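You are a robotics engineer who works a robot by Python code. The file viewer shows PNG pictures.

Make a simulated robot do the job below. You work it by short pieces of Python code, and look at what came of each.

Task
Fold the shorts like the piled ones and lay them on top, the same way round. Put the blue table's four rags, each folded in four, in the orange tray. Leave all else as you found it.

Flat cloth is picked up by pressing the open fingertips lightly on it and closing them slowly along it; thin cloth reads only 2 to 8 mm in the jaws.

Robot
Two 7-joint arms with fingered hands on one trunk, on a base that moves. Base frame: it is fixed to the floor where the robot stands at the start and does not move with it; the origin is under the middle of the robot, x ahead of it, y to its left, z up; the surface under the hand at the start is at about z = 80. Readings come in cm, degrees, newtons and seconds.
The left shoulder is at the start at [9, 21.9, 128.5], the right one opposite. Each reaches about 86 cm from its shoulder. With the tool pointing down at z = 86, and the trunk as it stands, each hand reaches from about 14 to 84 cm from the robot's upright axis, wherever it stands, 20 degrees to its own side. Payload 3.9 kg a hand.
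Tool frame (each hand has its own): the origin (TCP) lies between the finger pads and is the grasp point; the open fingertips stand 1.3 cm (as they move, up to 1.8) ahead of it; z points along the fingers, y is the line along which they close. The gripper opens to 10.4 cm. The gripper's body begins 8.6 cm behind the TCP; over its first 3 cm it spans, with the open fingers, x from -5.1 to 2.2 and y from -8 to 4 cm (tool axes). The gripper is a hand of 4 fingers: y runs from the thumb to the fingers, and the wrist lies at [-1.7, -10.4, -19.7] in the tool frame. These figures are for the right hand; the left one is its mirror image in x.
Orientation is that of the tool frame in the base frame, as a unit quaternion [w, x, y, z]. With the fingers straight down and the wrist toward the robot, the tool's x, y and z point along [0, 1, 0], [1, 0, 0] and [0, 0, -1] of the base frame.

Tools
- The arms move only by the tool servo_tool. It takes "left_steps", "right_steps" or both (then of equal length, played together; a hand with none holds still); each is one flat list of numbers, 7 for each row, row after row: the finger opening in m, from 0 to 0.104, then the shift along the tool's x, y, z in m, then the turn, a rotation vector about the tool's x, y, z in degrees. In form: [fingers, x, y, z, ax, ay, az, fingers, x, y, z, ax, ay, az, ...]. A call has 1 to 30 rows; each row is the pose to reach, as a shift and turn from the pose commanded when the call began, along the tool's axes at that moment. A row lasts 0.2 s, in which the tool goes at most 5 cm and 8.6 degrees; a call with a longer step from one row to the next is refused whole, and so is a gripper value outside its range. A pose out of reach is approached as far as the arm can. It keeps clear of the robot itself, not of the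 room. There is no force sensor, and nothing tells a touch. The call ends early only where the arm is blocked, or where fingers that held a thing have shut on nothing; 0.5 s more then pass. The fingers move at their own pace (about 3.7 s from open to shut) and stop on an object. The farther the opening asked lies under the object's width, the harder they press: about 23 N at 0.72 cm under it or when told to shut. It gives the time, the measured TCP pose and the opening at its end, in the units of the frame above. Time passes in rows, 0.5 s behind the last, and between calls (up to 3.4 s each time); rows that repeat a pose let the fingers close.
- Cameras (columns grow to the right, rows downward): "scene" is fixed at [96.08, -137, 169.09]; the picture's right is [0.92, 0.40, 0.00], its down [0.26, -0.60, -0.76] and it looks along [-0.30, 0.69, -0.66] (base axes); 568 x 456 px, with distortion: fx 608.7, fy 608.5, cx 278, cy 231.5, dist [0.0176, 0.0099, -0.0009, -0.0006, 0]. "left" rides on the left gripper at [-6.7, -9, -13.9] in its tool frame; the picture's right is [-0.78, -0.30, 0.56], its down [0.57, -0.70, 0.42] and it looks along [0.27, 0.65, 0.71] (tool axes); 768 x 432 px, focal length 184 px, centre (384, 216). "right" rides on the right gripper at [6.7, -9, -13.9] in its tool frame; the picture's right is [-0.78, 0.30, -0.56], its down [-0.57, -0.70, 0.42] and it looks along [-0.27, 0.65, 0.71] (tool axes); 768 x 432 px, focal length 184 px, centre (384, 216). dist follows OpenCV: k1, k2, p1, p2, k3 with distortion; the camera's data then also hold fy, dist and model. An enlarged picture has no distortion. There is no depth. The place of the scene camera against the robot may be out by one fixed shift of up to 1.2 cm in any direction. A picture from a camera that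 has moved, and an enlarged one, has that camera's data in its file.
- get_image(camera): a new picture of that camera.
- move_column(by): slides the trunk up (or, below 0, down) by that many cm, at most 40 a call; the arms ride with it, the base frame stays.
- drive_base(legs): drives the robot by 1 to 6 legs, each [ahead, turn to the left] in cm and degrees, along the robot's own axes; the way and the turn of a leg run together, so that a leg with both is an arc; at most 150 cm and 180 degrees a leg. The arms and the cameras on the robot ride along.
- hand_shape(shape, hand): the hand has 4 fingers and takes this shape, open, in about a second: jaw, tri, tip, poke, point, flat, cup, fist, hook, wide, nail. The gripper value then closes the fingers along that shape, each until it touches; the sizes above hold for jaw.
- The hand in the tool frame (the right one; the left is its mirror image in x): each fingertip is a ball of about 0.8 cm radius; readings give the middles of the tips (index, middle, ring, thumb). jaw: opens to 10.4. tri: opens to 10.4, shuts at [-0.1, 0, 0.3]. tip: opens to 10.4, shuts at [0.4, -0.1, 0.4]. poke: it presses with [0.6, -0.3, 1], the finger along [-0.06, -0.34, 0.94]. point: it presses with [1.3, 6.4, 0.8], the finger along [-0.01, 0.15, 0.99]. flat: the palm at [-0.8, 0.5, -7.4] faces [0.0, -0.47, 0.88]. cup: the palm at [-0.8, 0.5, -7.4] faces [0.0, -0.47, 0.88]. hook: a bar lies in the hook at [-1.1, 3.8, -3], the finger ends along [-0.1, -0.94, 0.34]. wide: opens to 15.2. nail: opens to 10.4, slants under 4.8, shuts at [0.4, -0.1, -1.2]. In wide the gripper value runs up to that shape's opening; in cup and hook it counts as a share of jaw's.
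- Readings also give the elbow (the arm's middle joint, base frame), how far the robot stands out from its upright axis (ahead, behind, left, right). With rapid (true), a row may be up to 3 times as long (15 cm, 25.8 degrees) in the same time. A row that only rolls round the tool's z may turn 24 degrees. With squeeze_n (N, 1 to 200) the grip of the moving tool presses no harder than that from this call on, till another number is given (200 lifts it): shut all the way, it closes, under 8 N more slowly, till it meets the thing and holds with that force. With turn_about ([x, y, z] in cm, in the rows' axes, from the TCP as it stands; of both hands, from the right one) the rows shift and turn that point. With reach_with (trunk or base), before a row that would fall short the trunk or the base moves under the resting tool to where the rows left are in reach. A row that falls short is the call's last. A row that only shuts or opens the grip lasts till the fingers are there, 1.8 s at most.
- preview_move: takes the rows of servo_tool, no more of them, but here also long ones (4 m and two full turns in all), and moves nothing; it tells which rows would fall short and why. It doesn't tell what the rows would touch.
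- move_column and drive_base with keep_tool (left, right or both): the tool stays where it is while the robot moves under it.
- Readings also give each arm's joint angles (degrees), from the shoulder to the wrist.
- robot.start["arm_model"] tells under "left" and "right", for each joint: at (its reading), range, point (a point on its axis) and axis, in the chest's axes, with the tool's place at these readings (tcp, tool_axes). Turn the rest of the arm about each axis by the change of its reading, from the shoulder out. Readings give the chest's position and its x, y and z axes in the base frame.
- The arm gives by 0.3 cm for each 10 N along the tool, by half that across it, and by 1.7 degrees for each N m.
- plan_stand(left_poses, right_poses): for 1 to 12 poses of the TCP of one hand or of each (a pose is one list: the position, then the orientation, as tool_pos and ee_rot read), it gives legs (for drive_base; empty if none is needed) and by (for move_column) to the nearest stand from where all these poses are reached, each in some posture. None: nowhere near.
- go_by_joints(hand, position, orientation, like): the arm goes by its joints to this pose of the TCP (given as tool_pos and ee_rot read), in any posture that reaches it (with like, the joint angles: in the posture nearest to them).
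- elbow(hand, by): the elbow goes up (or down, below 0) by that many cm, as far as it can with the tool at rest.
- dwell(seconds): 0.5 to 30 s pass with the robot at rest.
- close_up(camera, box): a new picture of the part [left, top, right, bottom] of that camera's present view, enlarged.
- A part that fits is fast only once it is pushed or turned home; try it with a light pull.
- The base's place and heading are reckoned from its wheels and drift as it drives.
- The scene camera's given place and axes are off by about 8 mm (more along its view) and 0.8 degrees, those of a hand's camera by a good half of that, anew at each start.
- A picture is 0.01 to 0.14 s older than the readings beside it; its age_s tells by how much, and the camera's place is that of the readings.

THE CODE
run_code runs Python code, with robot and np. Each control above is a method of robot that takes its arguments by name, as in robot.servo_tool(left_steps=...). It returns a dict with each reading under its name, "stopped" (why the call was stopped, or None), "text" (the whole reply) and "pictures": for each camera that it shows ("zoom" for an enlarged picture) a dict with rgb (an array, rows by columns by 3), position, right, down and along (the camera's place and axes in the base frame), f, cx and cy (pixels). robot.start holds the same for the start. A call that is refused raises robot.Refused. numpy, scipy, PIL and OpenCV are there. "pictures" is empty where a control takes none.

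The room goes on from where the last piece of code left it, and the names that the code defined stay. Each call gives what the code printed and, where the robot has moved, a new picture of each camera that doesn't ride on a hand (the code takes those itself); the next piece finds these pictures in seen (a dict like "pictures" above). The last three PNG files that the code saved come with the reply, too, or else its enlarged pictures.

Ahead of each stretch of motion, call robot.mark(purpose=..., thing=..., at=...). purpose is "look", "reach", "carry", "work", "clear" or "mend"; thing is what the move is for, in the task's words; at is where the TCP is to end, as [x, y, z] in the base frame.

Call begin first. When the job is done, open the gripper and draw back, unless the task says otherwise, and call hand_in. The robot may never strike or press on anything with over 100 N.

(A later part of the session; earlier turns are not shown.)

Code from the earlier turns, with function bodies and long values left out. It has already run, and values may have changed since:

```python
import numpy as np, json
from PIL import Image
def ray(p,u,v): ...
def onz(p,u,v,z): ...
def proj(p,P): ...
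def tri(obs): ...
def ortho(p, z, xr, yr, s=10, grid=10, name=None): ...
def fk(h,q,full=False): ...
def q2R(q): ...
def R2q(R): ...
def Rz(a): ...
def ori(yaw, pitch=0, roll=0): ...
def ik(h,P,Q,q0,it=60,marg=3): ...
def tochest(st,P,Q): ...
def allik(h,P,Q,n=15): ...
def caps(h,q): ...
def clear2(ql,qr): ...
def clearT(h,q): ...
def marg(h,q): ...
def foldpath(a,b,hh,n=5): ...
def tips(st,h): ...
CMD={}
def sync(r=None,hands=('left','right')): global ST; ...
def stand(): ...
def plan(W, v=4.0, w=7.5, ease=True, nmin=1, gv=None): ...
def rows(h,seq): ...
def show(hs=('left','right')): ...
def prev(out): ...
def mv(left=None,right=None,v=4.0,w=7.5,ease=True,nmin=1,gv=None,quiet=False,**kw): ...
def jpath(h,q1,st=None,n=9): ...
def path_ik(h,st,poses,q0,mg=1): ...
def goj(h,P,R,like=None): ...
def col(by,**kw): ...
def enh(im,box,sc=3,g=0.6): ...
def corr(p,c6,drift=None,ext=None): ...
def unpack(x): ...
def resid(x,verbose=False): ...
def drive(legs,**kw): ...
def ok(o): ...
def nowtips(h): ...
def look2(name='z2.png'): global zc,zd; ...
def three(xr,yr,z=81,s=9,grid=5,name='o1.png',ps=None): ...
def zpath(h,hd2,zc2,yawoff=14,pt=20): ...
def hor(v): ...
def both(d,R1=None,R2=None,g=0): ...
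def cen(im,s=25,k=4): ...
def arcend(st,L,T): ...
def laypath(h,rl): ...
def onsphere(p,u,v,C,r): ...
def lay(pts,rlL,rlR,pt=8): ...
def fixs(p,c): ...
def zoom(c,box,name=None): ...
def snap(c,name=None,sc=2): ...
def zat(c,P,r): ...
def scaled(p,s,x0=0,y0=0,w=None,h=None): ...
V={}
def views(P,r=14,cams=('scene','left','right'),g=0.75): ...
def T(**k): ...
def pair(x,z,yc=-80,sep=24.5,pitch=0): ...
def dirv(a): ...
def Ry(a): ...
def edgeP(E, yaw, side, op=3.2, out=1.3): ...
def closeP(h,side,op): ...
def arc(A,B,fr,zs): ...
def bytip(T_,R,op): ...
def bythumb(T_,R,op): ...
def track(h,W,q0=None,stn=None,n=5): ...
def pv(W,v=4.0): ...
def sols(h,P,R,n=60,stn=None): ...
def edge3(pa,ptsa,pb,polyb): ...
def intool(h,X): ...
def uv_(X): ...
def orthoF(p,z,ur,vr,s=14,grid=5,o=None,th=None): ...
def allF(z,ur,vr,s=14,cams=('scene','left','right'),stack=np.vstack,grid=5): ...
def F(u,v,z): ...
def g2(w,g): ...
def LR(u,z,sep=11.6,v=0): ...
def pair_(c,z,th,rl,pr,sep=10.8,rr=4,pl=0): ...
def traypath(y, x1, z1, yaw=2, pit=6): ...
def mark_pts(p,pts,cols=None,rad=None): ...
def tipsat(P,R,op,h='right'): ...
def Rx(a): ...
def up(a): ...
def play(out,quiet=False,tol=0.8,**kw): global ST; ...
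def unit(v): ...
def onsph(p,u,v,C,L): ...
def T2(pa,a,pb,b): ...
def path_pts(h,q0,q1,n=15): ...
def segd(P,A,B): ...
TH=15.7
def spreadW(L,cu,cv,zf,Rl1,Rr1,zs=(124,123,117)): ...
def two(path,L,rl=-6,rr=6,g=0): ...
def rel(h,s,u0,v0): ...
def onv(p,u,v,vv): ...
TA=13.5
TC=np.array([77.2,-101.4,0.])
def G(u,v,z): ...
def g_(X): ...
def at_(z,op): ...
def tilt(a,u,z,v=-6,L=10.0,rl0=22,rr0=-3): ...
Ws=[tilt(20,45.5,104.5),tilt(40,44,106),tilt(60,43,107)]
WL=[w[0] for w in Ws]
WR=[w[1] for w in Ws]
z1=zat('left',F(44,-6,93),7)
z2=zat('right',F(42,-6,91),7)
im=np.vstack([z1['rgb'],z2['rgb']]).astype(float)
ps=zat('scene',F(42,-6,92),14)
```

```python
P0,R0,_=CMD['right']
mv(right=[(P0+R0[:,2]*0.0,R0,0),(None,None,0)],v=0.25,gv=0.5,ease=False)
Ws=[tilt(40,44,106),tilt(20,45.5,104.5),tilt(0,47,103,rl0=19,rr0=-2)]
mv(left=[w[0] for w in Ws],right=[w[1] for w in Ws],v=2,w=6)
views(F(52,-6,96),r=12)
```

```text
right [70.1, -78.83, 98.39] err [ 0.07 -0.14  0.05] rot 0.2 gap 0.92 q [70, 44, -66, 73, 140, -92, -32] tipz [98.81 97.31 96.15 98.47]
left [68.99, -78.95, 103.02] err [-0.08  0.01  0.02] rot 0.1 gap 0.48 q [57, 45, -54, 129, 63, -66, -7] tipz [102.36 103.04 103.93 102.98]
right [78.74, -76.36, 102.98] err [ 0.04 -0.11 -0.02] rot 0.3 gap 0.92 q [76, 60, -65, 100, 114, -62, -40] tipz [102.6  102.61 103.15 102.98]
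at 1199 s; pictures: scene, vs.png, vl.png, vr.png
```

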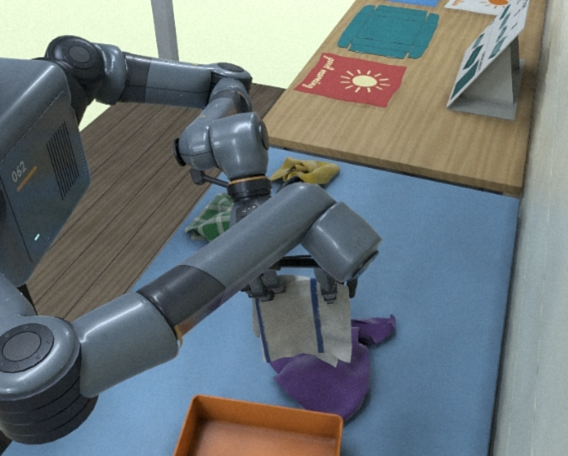

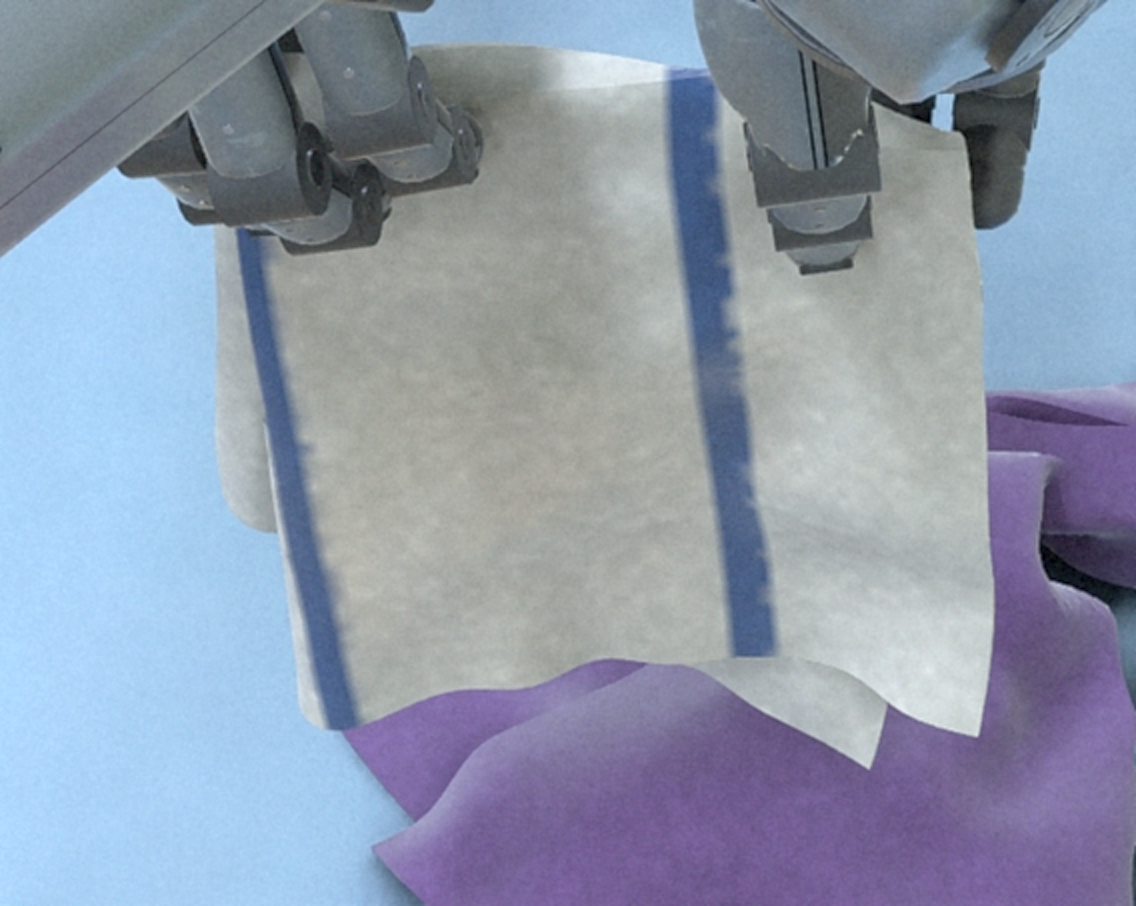

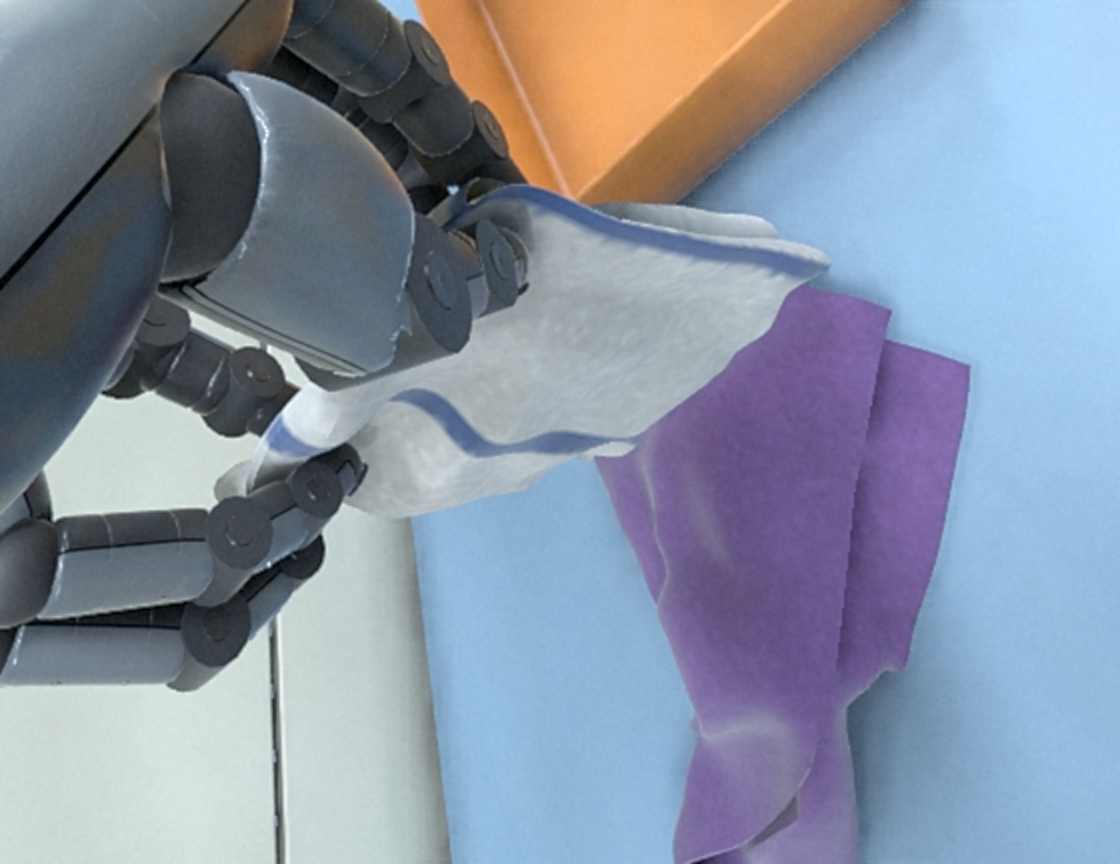

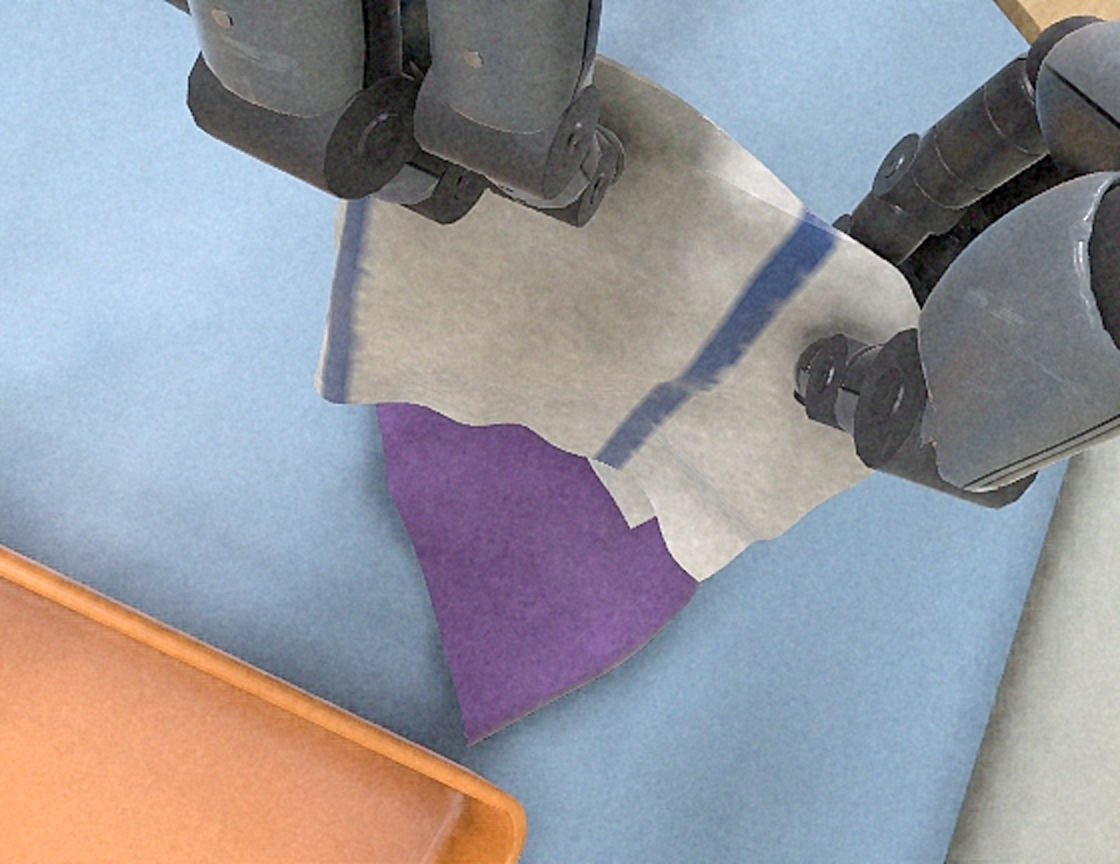

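```python
c1=T(s=(978,737),r=(699,582)); c2=T(s=(870,768),r=(632,528)); cb=T(s=(330,728),r=(330,402)); cb2=T(s=(240,520),l=(828,265))
for X in (c1,c2,cb,cb2): print(uv_(X))
print(np.linalg.norm(c1-c2))
for pt in [(632,453),(590,460),(530,488),(560,467)]:
    o_,d_=ray(V['l'],*pt); print(pt,[uv_(o_+d_*(z-o_[2])/d_[2]).tolist() for z in (92,90,88)])
print(proj(V['l'],c1),proj(V['l'],c2))
```

```text
[ 83.2 -77.8  90.9] [0.13 0.13]
[ 80.8 -77.1  87.8] [0.12 0.12]
[ 70.5 -81.4  88.9] [0.17 0.17]
[ 67.  -78.7  90.8] [0.03 0.03]
[60.9 -8.7 90.9]
[58.8 -7.4 87.8]
[47.7 -8.8 88.9]
[45.1 -5.1 90.8]
3.960581005141779
(632, 453) [[54.2, -3.6, 92.0], [55.8, -4.2, 90.0], [57.4, -4.8, 88.0]]
(590, 460) [[56.1, -4.2, 92.0], [57.9, -4.8, 90.0], [59.7, -5.5, 88.0]]
(530, 488) [[59.5, -4.6, 92.0], [61.6, -5.3, 90.0], [63.7, -6.0, 88.0]]
(560, 467) [[57.6, -4.6, 92.0], [59.6, -5.3, 90.0], [61.5, -6.0, 88.0]]
[497.60142457 403.26045596] [588.25885218 406.68909016]
at 1199 s; pictures: none, as the robot has not moved
```

```python
def lay(path,L=10.0,uc=-0.5,rl=19,rr=-2,g=0):
    WL=[(G(uc-L/2,v,z),ori(TA-90,p,rl),g) for v,z,p in path]; WR=[(G(uc+L/2,v,z),ori(TA+90,-p,rr),g) for v,z,p in path]
    return WL,WR
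# p>0: fingertips swing toward -v
path=[(17.5,100,0),(12,97.5,-4),(7,94,-8),(2.5,89.5,-10),(-1,85.6,-12),(-3,83.7,-12)]
WL,WR=lay(path); track('left',WL); track('right',WR); r=pv({'left':WL,'right':WR})
```

```text
left [ 68. -86. 100.] [ 61  37 -64 125  54 -64   0] 0.0
left [ 69. -91.  98.] [ 69  26 -72 115  52 -63   4] 0.0
left [ 70. -96.  94.] [ 75  15 -78 102  52 -61   7] 0.0
left [  71. -100.   90.] [ 77   5 -84  89  52 -57   7] 0.0
left [  72. -104.   86.] [ 78  -6 -88  74  54 -53   6] 0.0
left [  73. -106.   84.] [ 78 -12 -90  65  55 -50   4] 0.0
right [ 77. -83. 100.] [ 59  69 -52 110 108 -63 -40] 0.0
right [ 79. -89.  98.] [ 44  70 -40 108 111 -67 -51] 0.0
right [ 80. -94.  94.] [ 31  67 -28 102 111 -71 -62] 0.0
right [ 81. -98.  90.] [ 24  62 -21  94 109 -76 -71] 0.0
right [  82. -101.   86.] [ 22  58 -18  85 109 -80 -80] 0.0
right [  82. -103.   84.] [ 22  57 -17  80 108 -82 -85] 0.0
every row is in reach
left fingertips at the last pose, as now bent (base frame): [[72.0, -106.7, 83.0], [73.8, -106.5, 83.7], [75.4, -105.7, 84.6], [72.3, -105.1, 83.9]]
right fingertips at the last pose, as now bent (base frame): [[81.3, -102.3, 83.5], [83.1, -101.8, 83.6], [85.1, -102.0, 83.9], [82.4, -103.8, 83.6]]
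at 1201 s; pictures: scene
```

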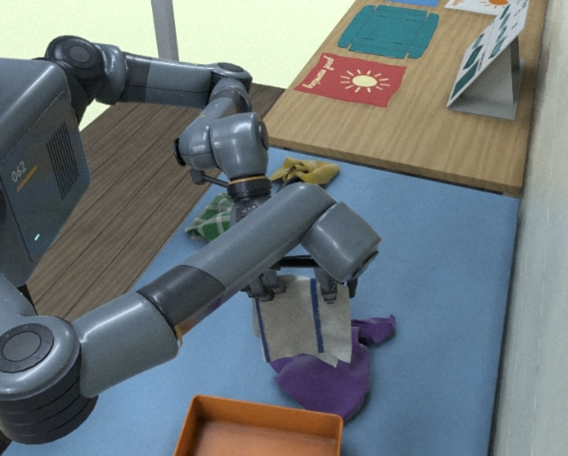

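```python
robot.mark(purpose='carry',thing='white rag',at=list(WR[-1][0]))
mv(left=WL[:4],right=WR[:4],v=[2.5,2,1.6,1.6])
views(G(0,6,85),r=13)
```

```text
left [71.2, -100.33, 89.62] err [-0.07 -0.08  0.12] rot 0.5 gap 0.48 q [68, 2, -77, 88, 46, -63, 1] tipz [88.8  89.45 90.39 89.68]
right [81.06, -98.05, 89.47] err [ 0.07 -0.13 -0.03] rot 0.4 gap 0.76 q [48, 78, -59, 92, 134, -61, -83] tipz [89.27 89.31 89.57 89.36]
at 1204 s; pictures: scene, vs.png, vl.png, vr.png
```

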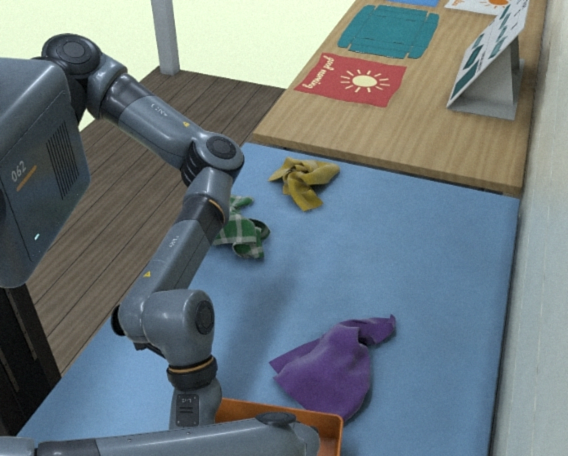

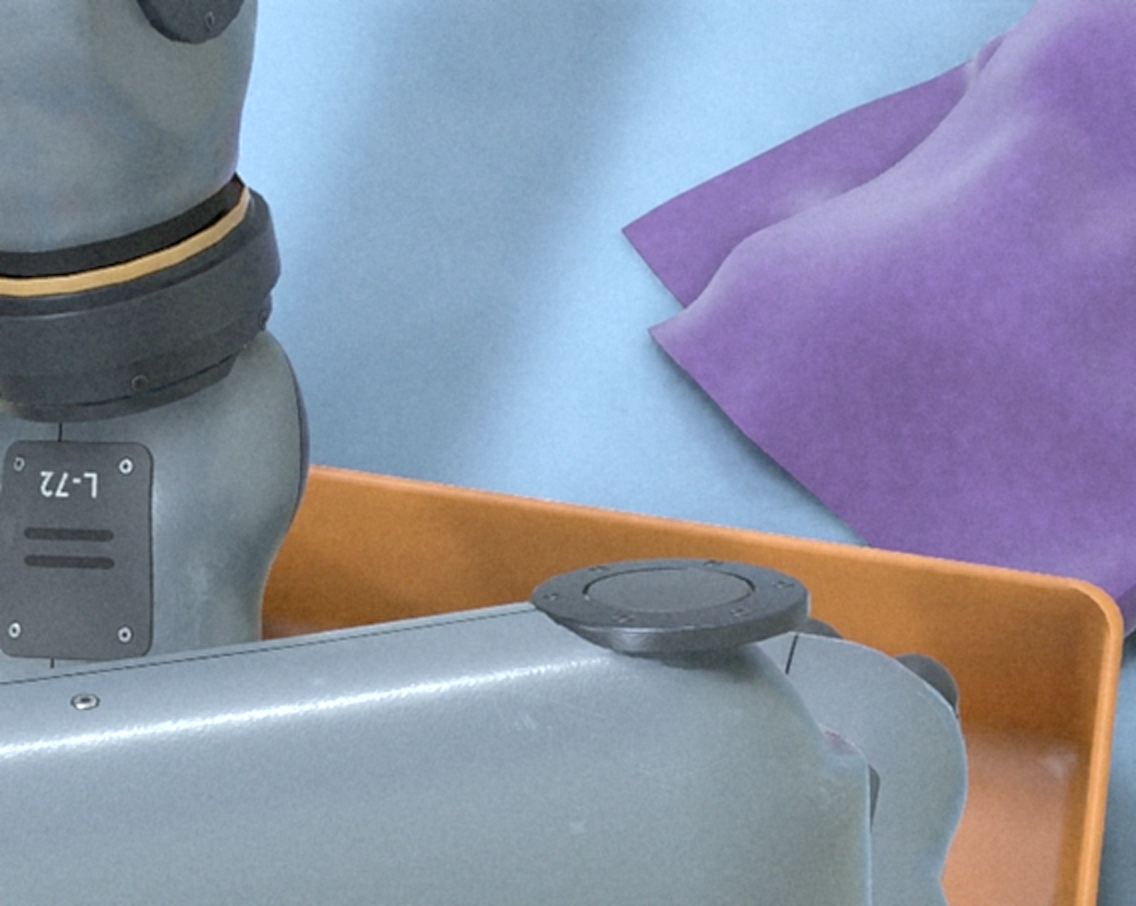

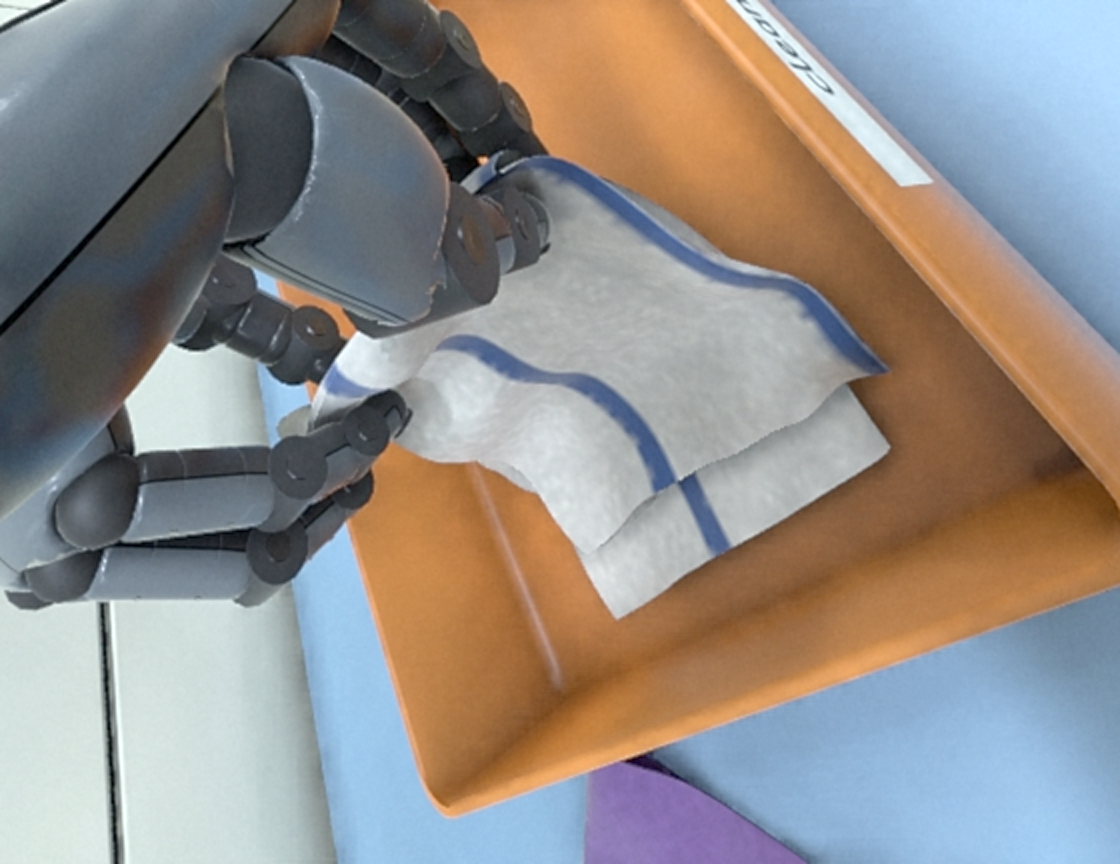

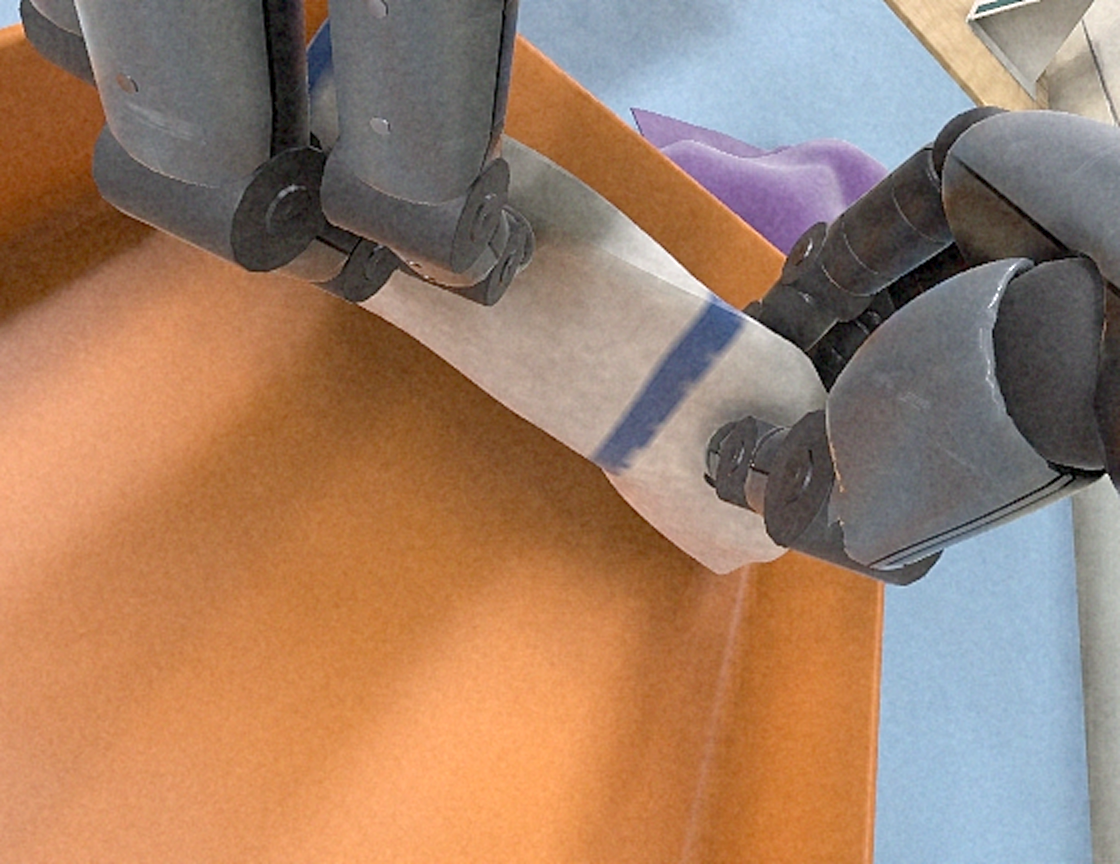

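```python
WL,WR=lay([(-1,85.8,-12),(-3.5,83.5,-14)])
mv(left=WL,right=WR,v=[1.5,1.2])
views(G(0,3,83),r=12,cams=('left','right'))
Image.fromarray(orthoF(V['l'],81.7,(-13,13),(-15,15),s=24,grid=2,o=TC,th=TA)).save('o1.png')
```

```text
left [72.51, -106.09, 83.66] err [-0.16 -0.    0.16] rot 0.1 gap 0.48 q [79, -14, -89, 62, 58, -51, 2] tipz [82.81 83.52 84.36 83.73]
right [82.4, -103.8, 83.51] err [ 0.01 -0.05  0.01] rot 0.5 gap 0.76 q [43, 72, -58, 74, 140, -69, -99] tipz [83.42 83.47 83.65 83.36]
at 1207 s; pictures: scene, vl.png, vr.png, o1.png
```

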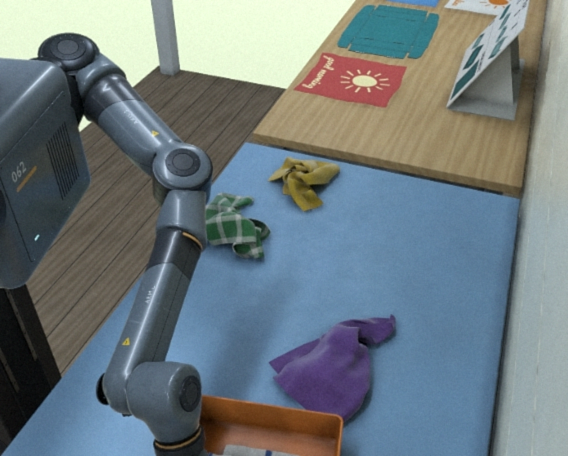

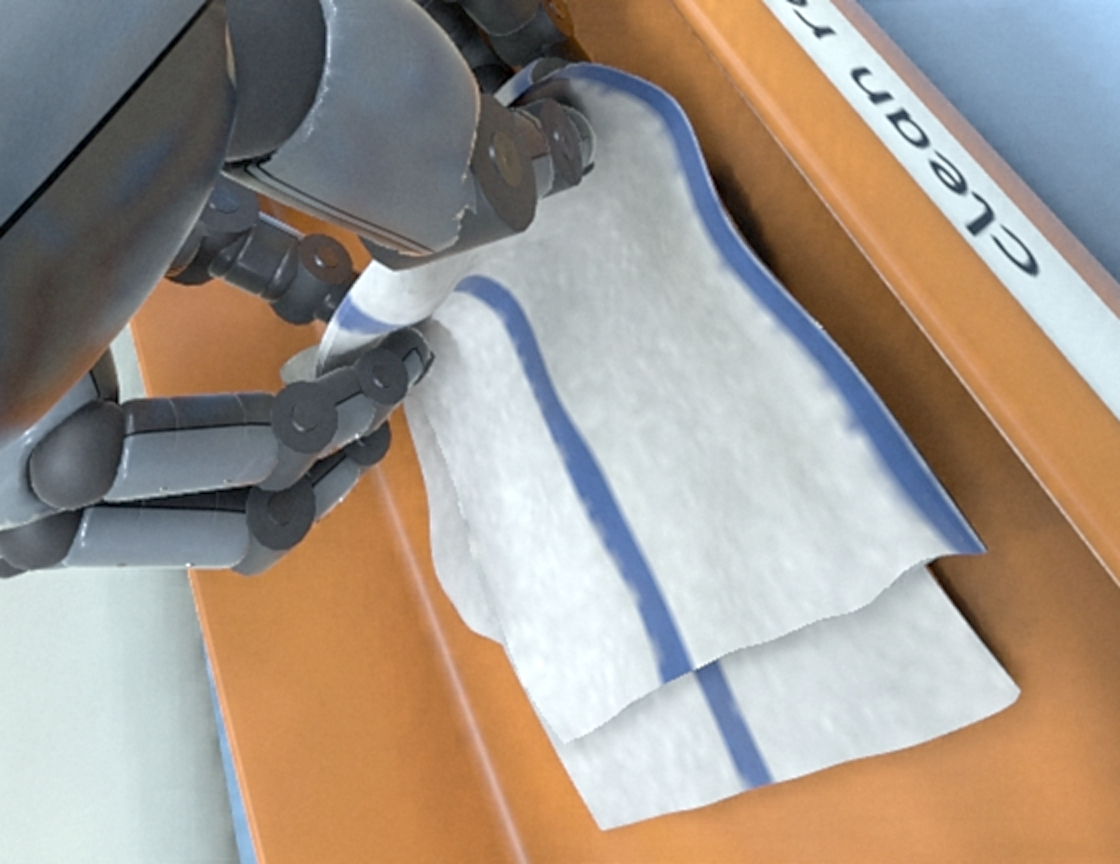

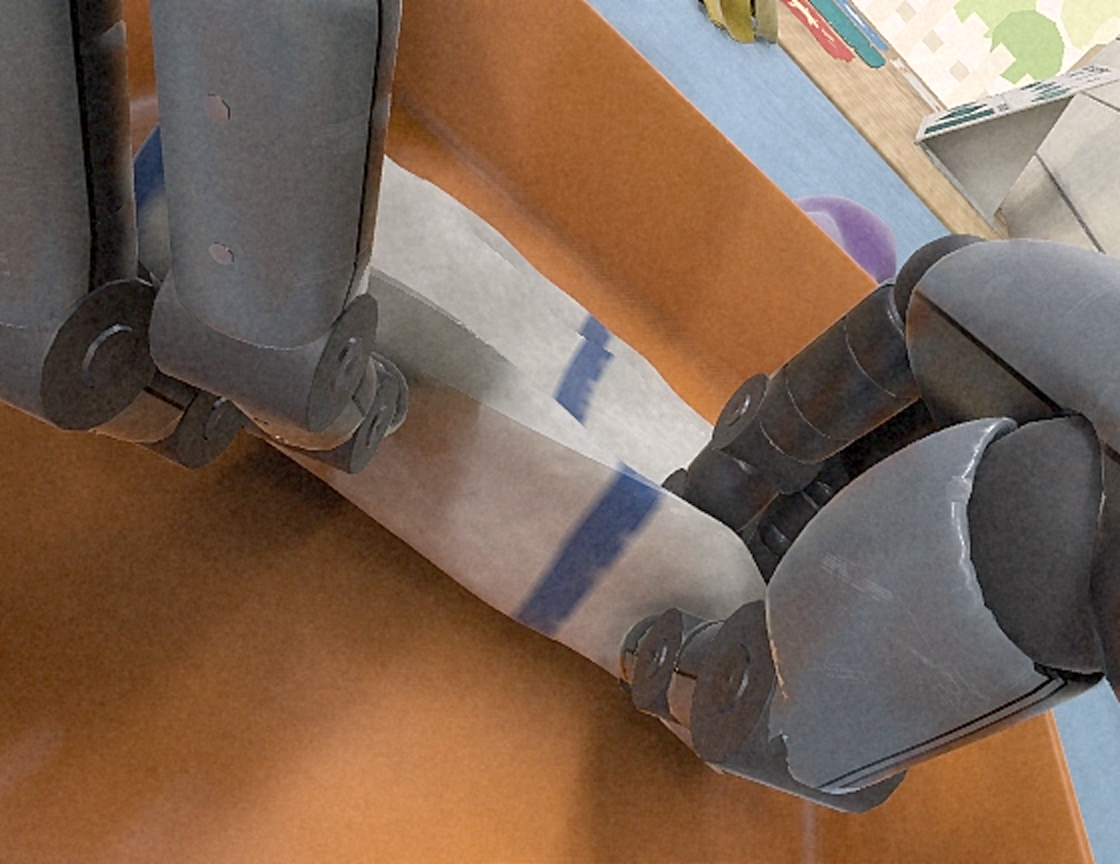

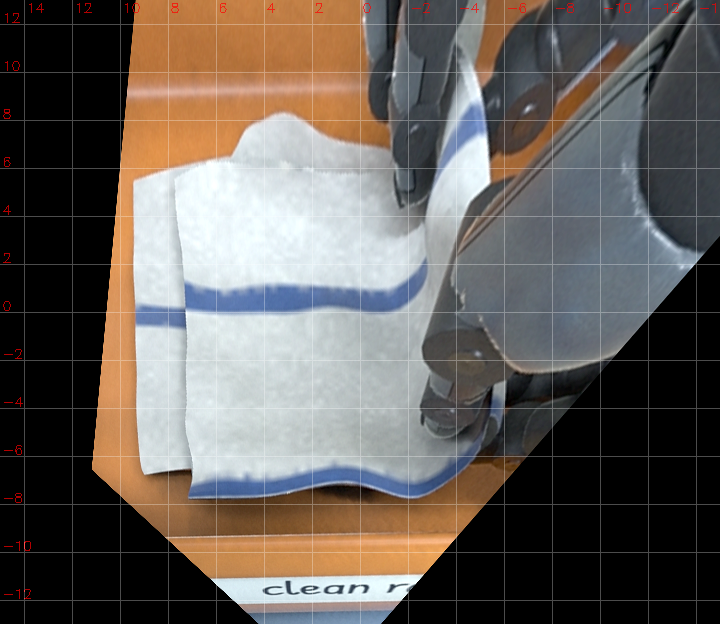

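```python
z1=scaled(zat('left',G(6.5,4,81.7),5),2); a=z1['rgb'].astype(float); Image.fromarray((255*(a/a.max())**1.3).astype(np.uint8)).save('a.png')
z2=scaled(zat('scene',G(4,7,81.7),8),2); Image.fromarray(z2['rgb']).save('b.png')
z3=scaled(zat('right',G(6.5,3,81.7),7),2); Image.fromarray(z3['rgb']).save('c.png')
```

```text
at 1207 s; pictures: a.png, b.png, c.png
```

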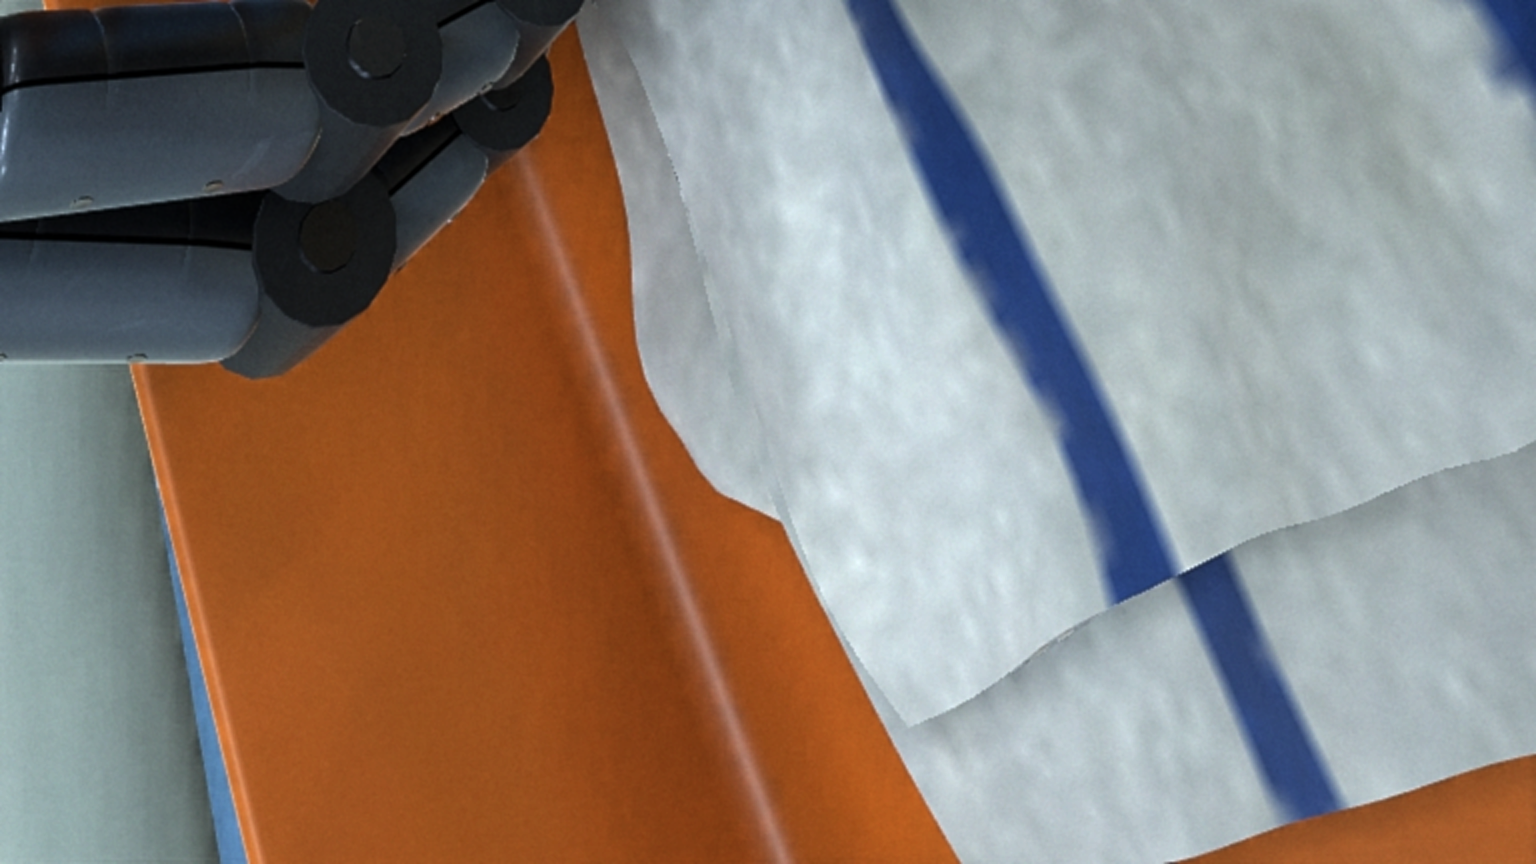

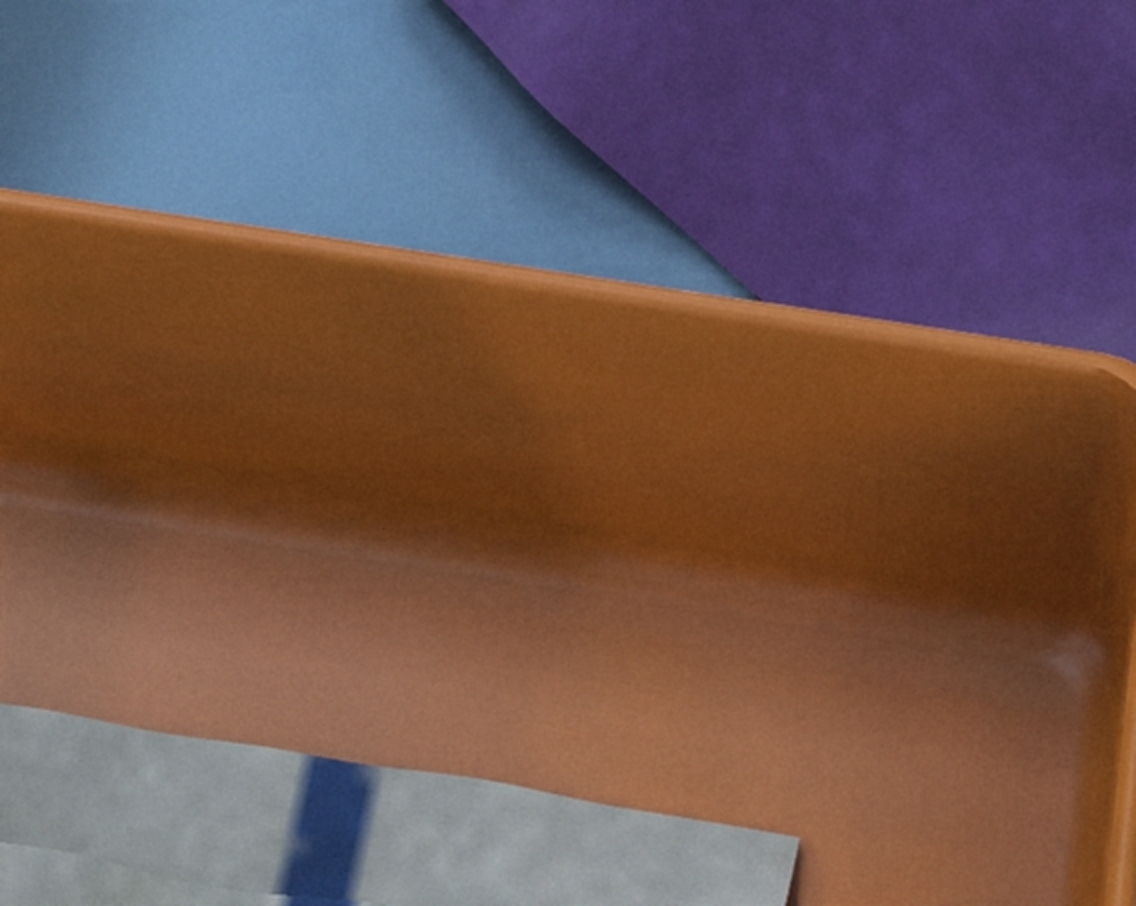

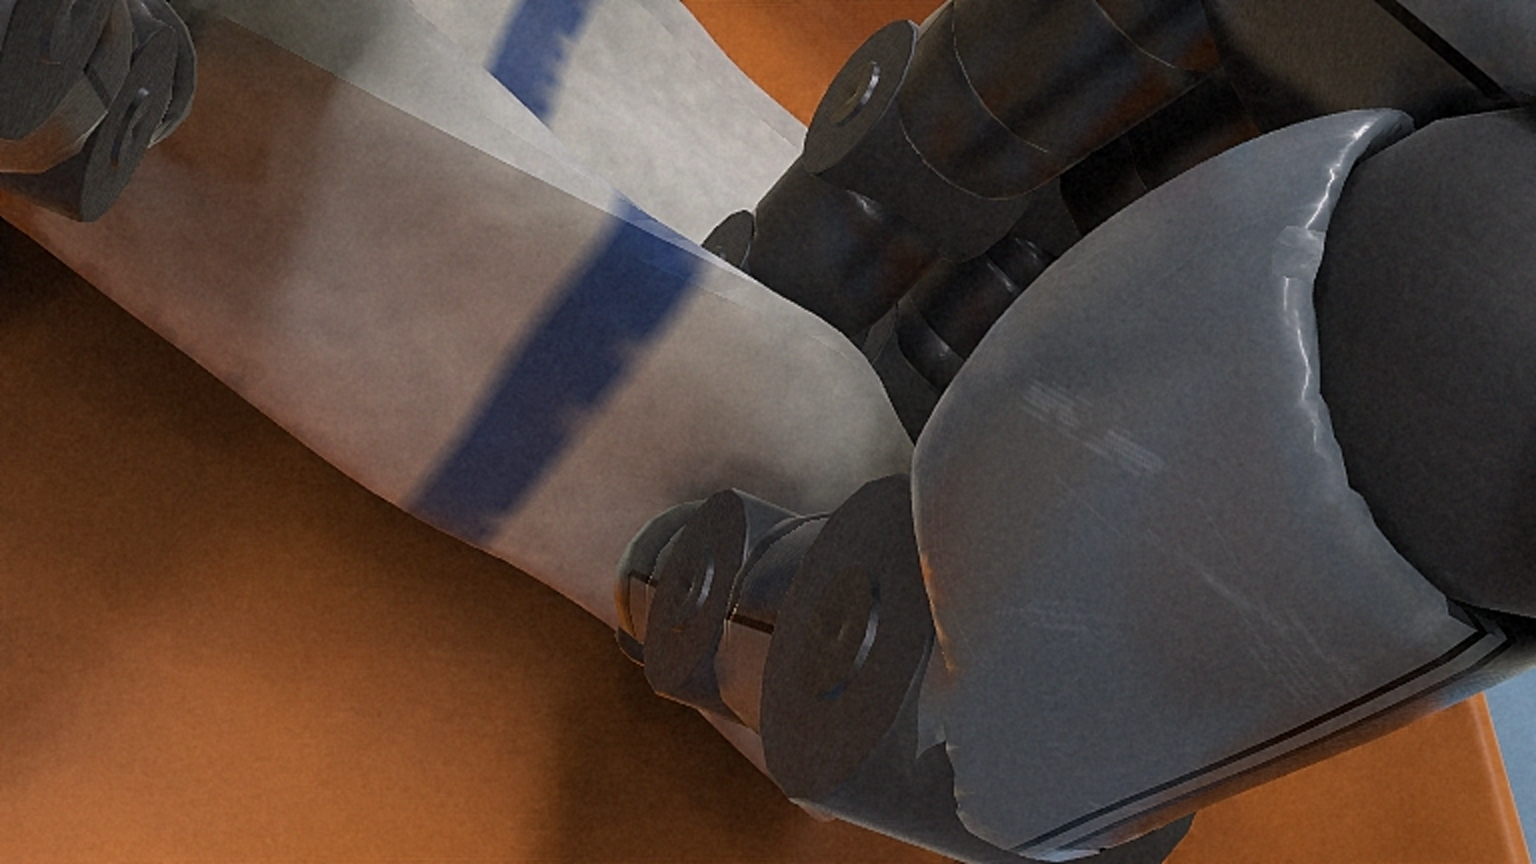

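```python
path=[(2,89.5,-10),(8,97,-5),(13,103,0),(19,102.5,0),(20,97.2,0),(15,95.4,-3),(10.5,94,-6),(6,91.3,-9),(2.5,88.3,-11),(-1,85.2,-12),(-3.5,83.5,-14)]
WL,WR=lay(path,uc=-0.8)
robot.mark(purpose='mend',thing='white rag',at=list(WR[-1][0]))
mv(left=WL,right=WR,v=[2.2,2.5,2.5,2.5,1.8,1.6,1.5,1.5,1.5,1.5,1.2])
views(G(0,3,83),r=12,cams=('left','right'))
Image.fromarray(orthoF(V['l'],81.7,(-13,13),(-15,15),s=24,grid=2,o=TC,th=TA)).save('o1.png')
```

```text
left [72.24, -106.19, 83.69] err [-0.14 -0.03  0.19] rot 0.5 gap 0.4 q [80, -14, -91, 63, 58, -50, 4] tipz [82.87 83.56 84.49 83.7 ]
right [82.15, -103.99, 83.51] err [ 0.05 -0.17  0.01] rot 0.6 gap 0.68 q [42, 72, -56, 75, 139, -69, -99] tipz [83.38 83.49 83.66 83.24]
at 1216 s; pictures: scene, vl.png, vr.png, o1.png
```

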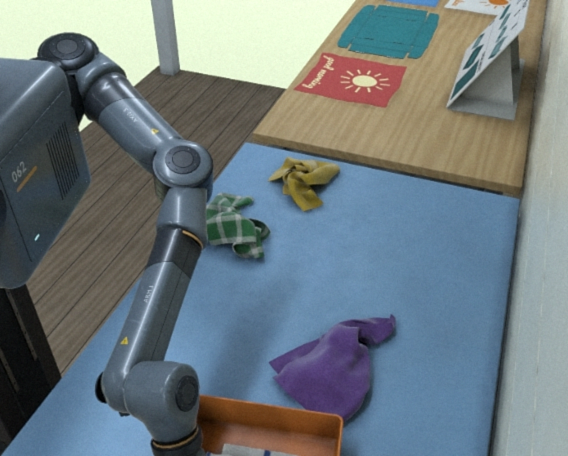

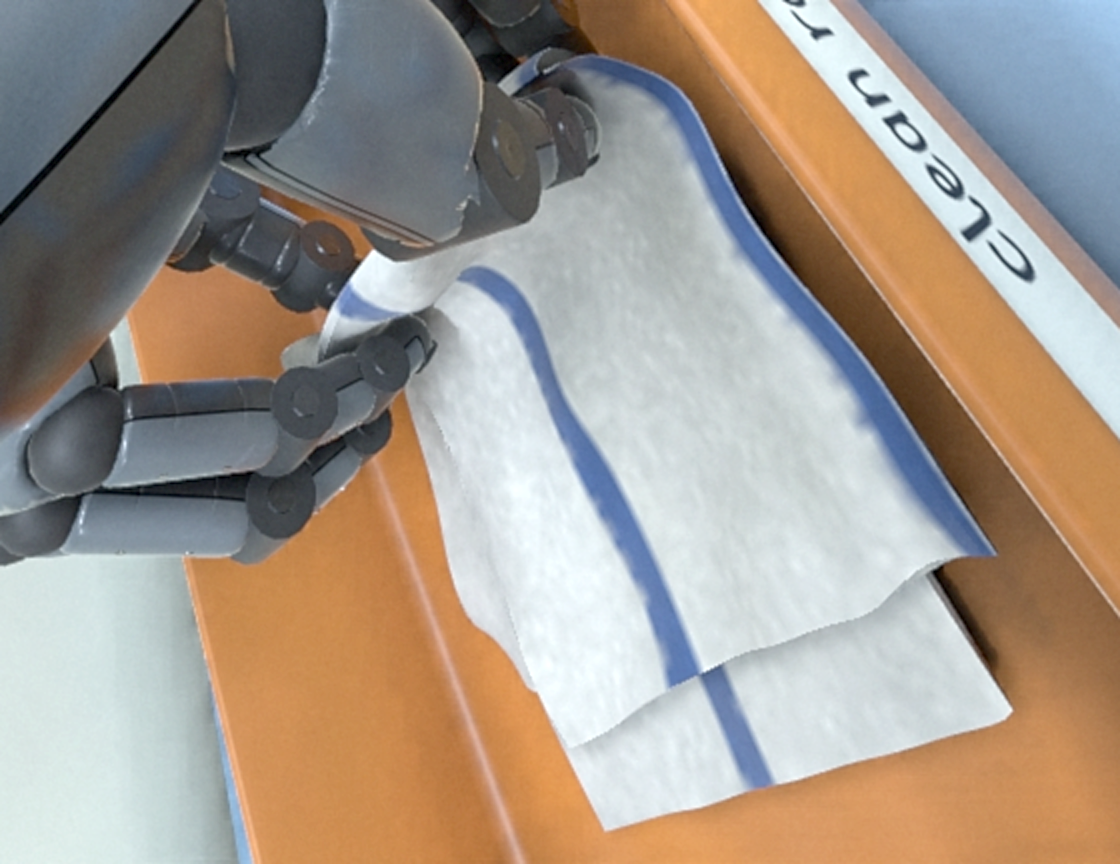

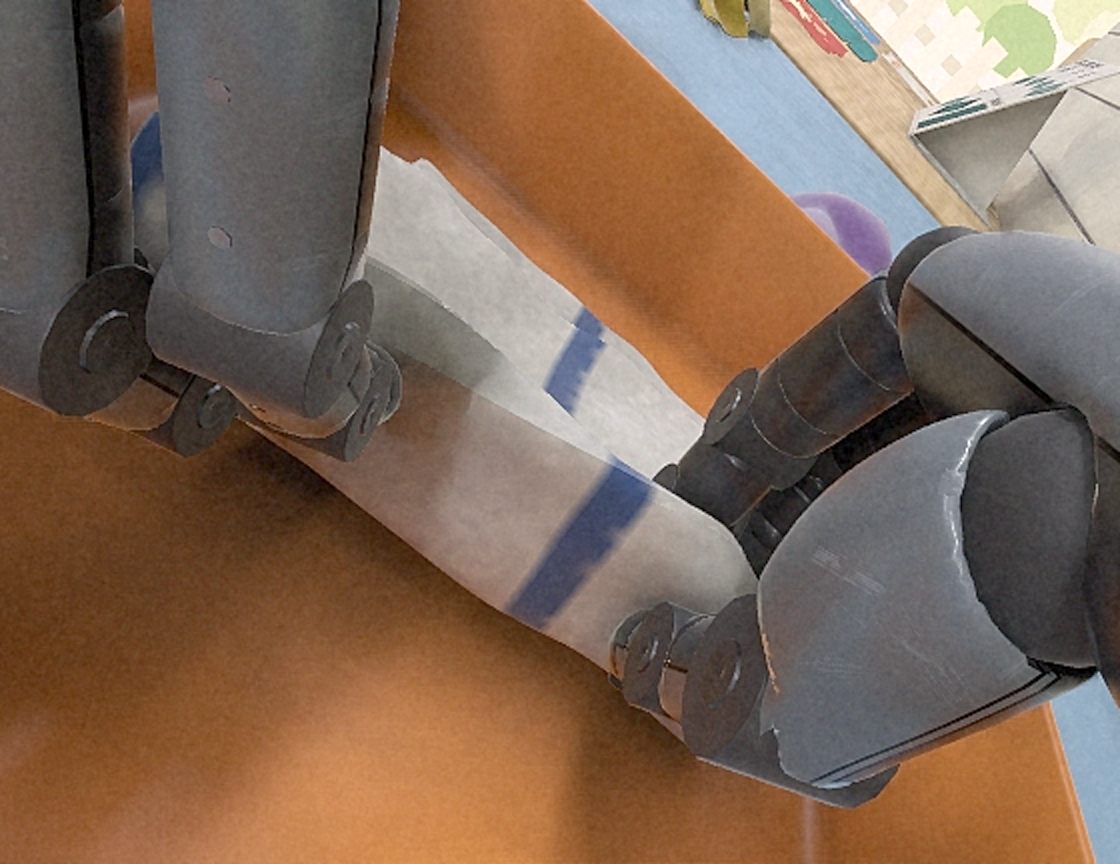

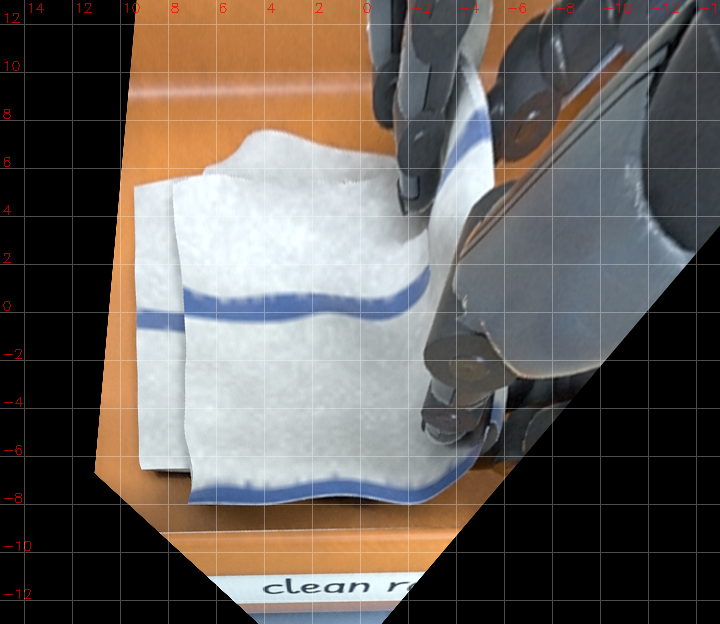

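```python
def layrel(v0,z0,uc,s=-1,L=10.0,rl=19,rr=-2,p0=-14):
    WL=[];WR=[]
    for dv,dz,p,g in [(0.2,0,p0,1.9),(2.0,-0.1,p0*0.55,2.6),(3.6,0.4,0,2.6)]:
        a,b=lay([(v0+s*dv,z0+dz,p)],L=L,uc=uc,rl=rl,rr=rr,g=g); WL+=a; WR+=b
    return WL,WR
WL,WR=layrel(-3.5,83.5,-0.8); track('left',WL)
robot.mark(purpose='clear',thing='white rag',at=list(G(4,-7,97)))
mv(left=WL,right=WR,v=0.9,gv=0.5,ease=False,quiet=True)
WL=[(G(-5.8,-7.2,89),ori(TA-90,0,17),3),(G(-5,2,99),ori(TA-85,0,10),3.2),(G(-2,16,102),ori(TA-70,0,0),3.2)]
WR=[(G(4.3,-7.2,89),ori(TA+90,0,-2),3),(G(6,-7,98),ori(TA+80,0,0),3.2),(G(7,-8,102),ori(TA+60,0,5),3.6)]
mv(left=WL,right=WR,v=[2.5,3,3])
views(G(0,1,82),r=15,cams=('left','right'))
Image.fromarray(np.hstack([orthoF(V['r'],81.7,(-13,13),(-15,15),s=24,grid=2,o=TC,th=TA),orthoF(V['l'],81.7,(-13,13),(-15,15),s=24,grid=2,o=TC,th=TA)])).save('o1.png')
```

```text
left [  72. -106.   84.] [ 80 -15 -91  61  59 -51   3] 0.0
left [  73. -108.   83.] [ 78 -15 -91  61  55 -45   5] 0.0
left [  73. -110.   84.] [ 74 -13 -90  63  48 -38  10] 0.0
left [71.39, -86.17, 102.17] err [-0.13  0.14  0.17] rot 0.2 gap 3.2 q [90, 42, -82, 114, 79, -45, 24] tipz [101.82 101.79 102.23 101.92]
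right [85.96, -107.63, 101.9] err [ 0.09 -0.09 -0.1 ] rot 0.4 gap 3.64 q [58, 92, -58, 92, 130, -65, -50] tipz [101.56 101.41 101.47 101.62]
at 1223 s; pictures: scene, vl.png, vr.png, o1.png
```

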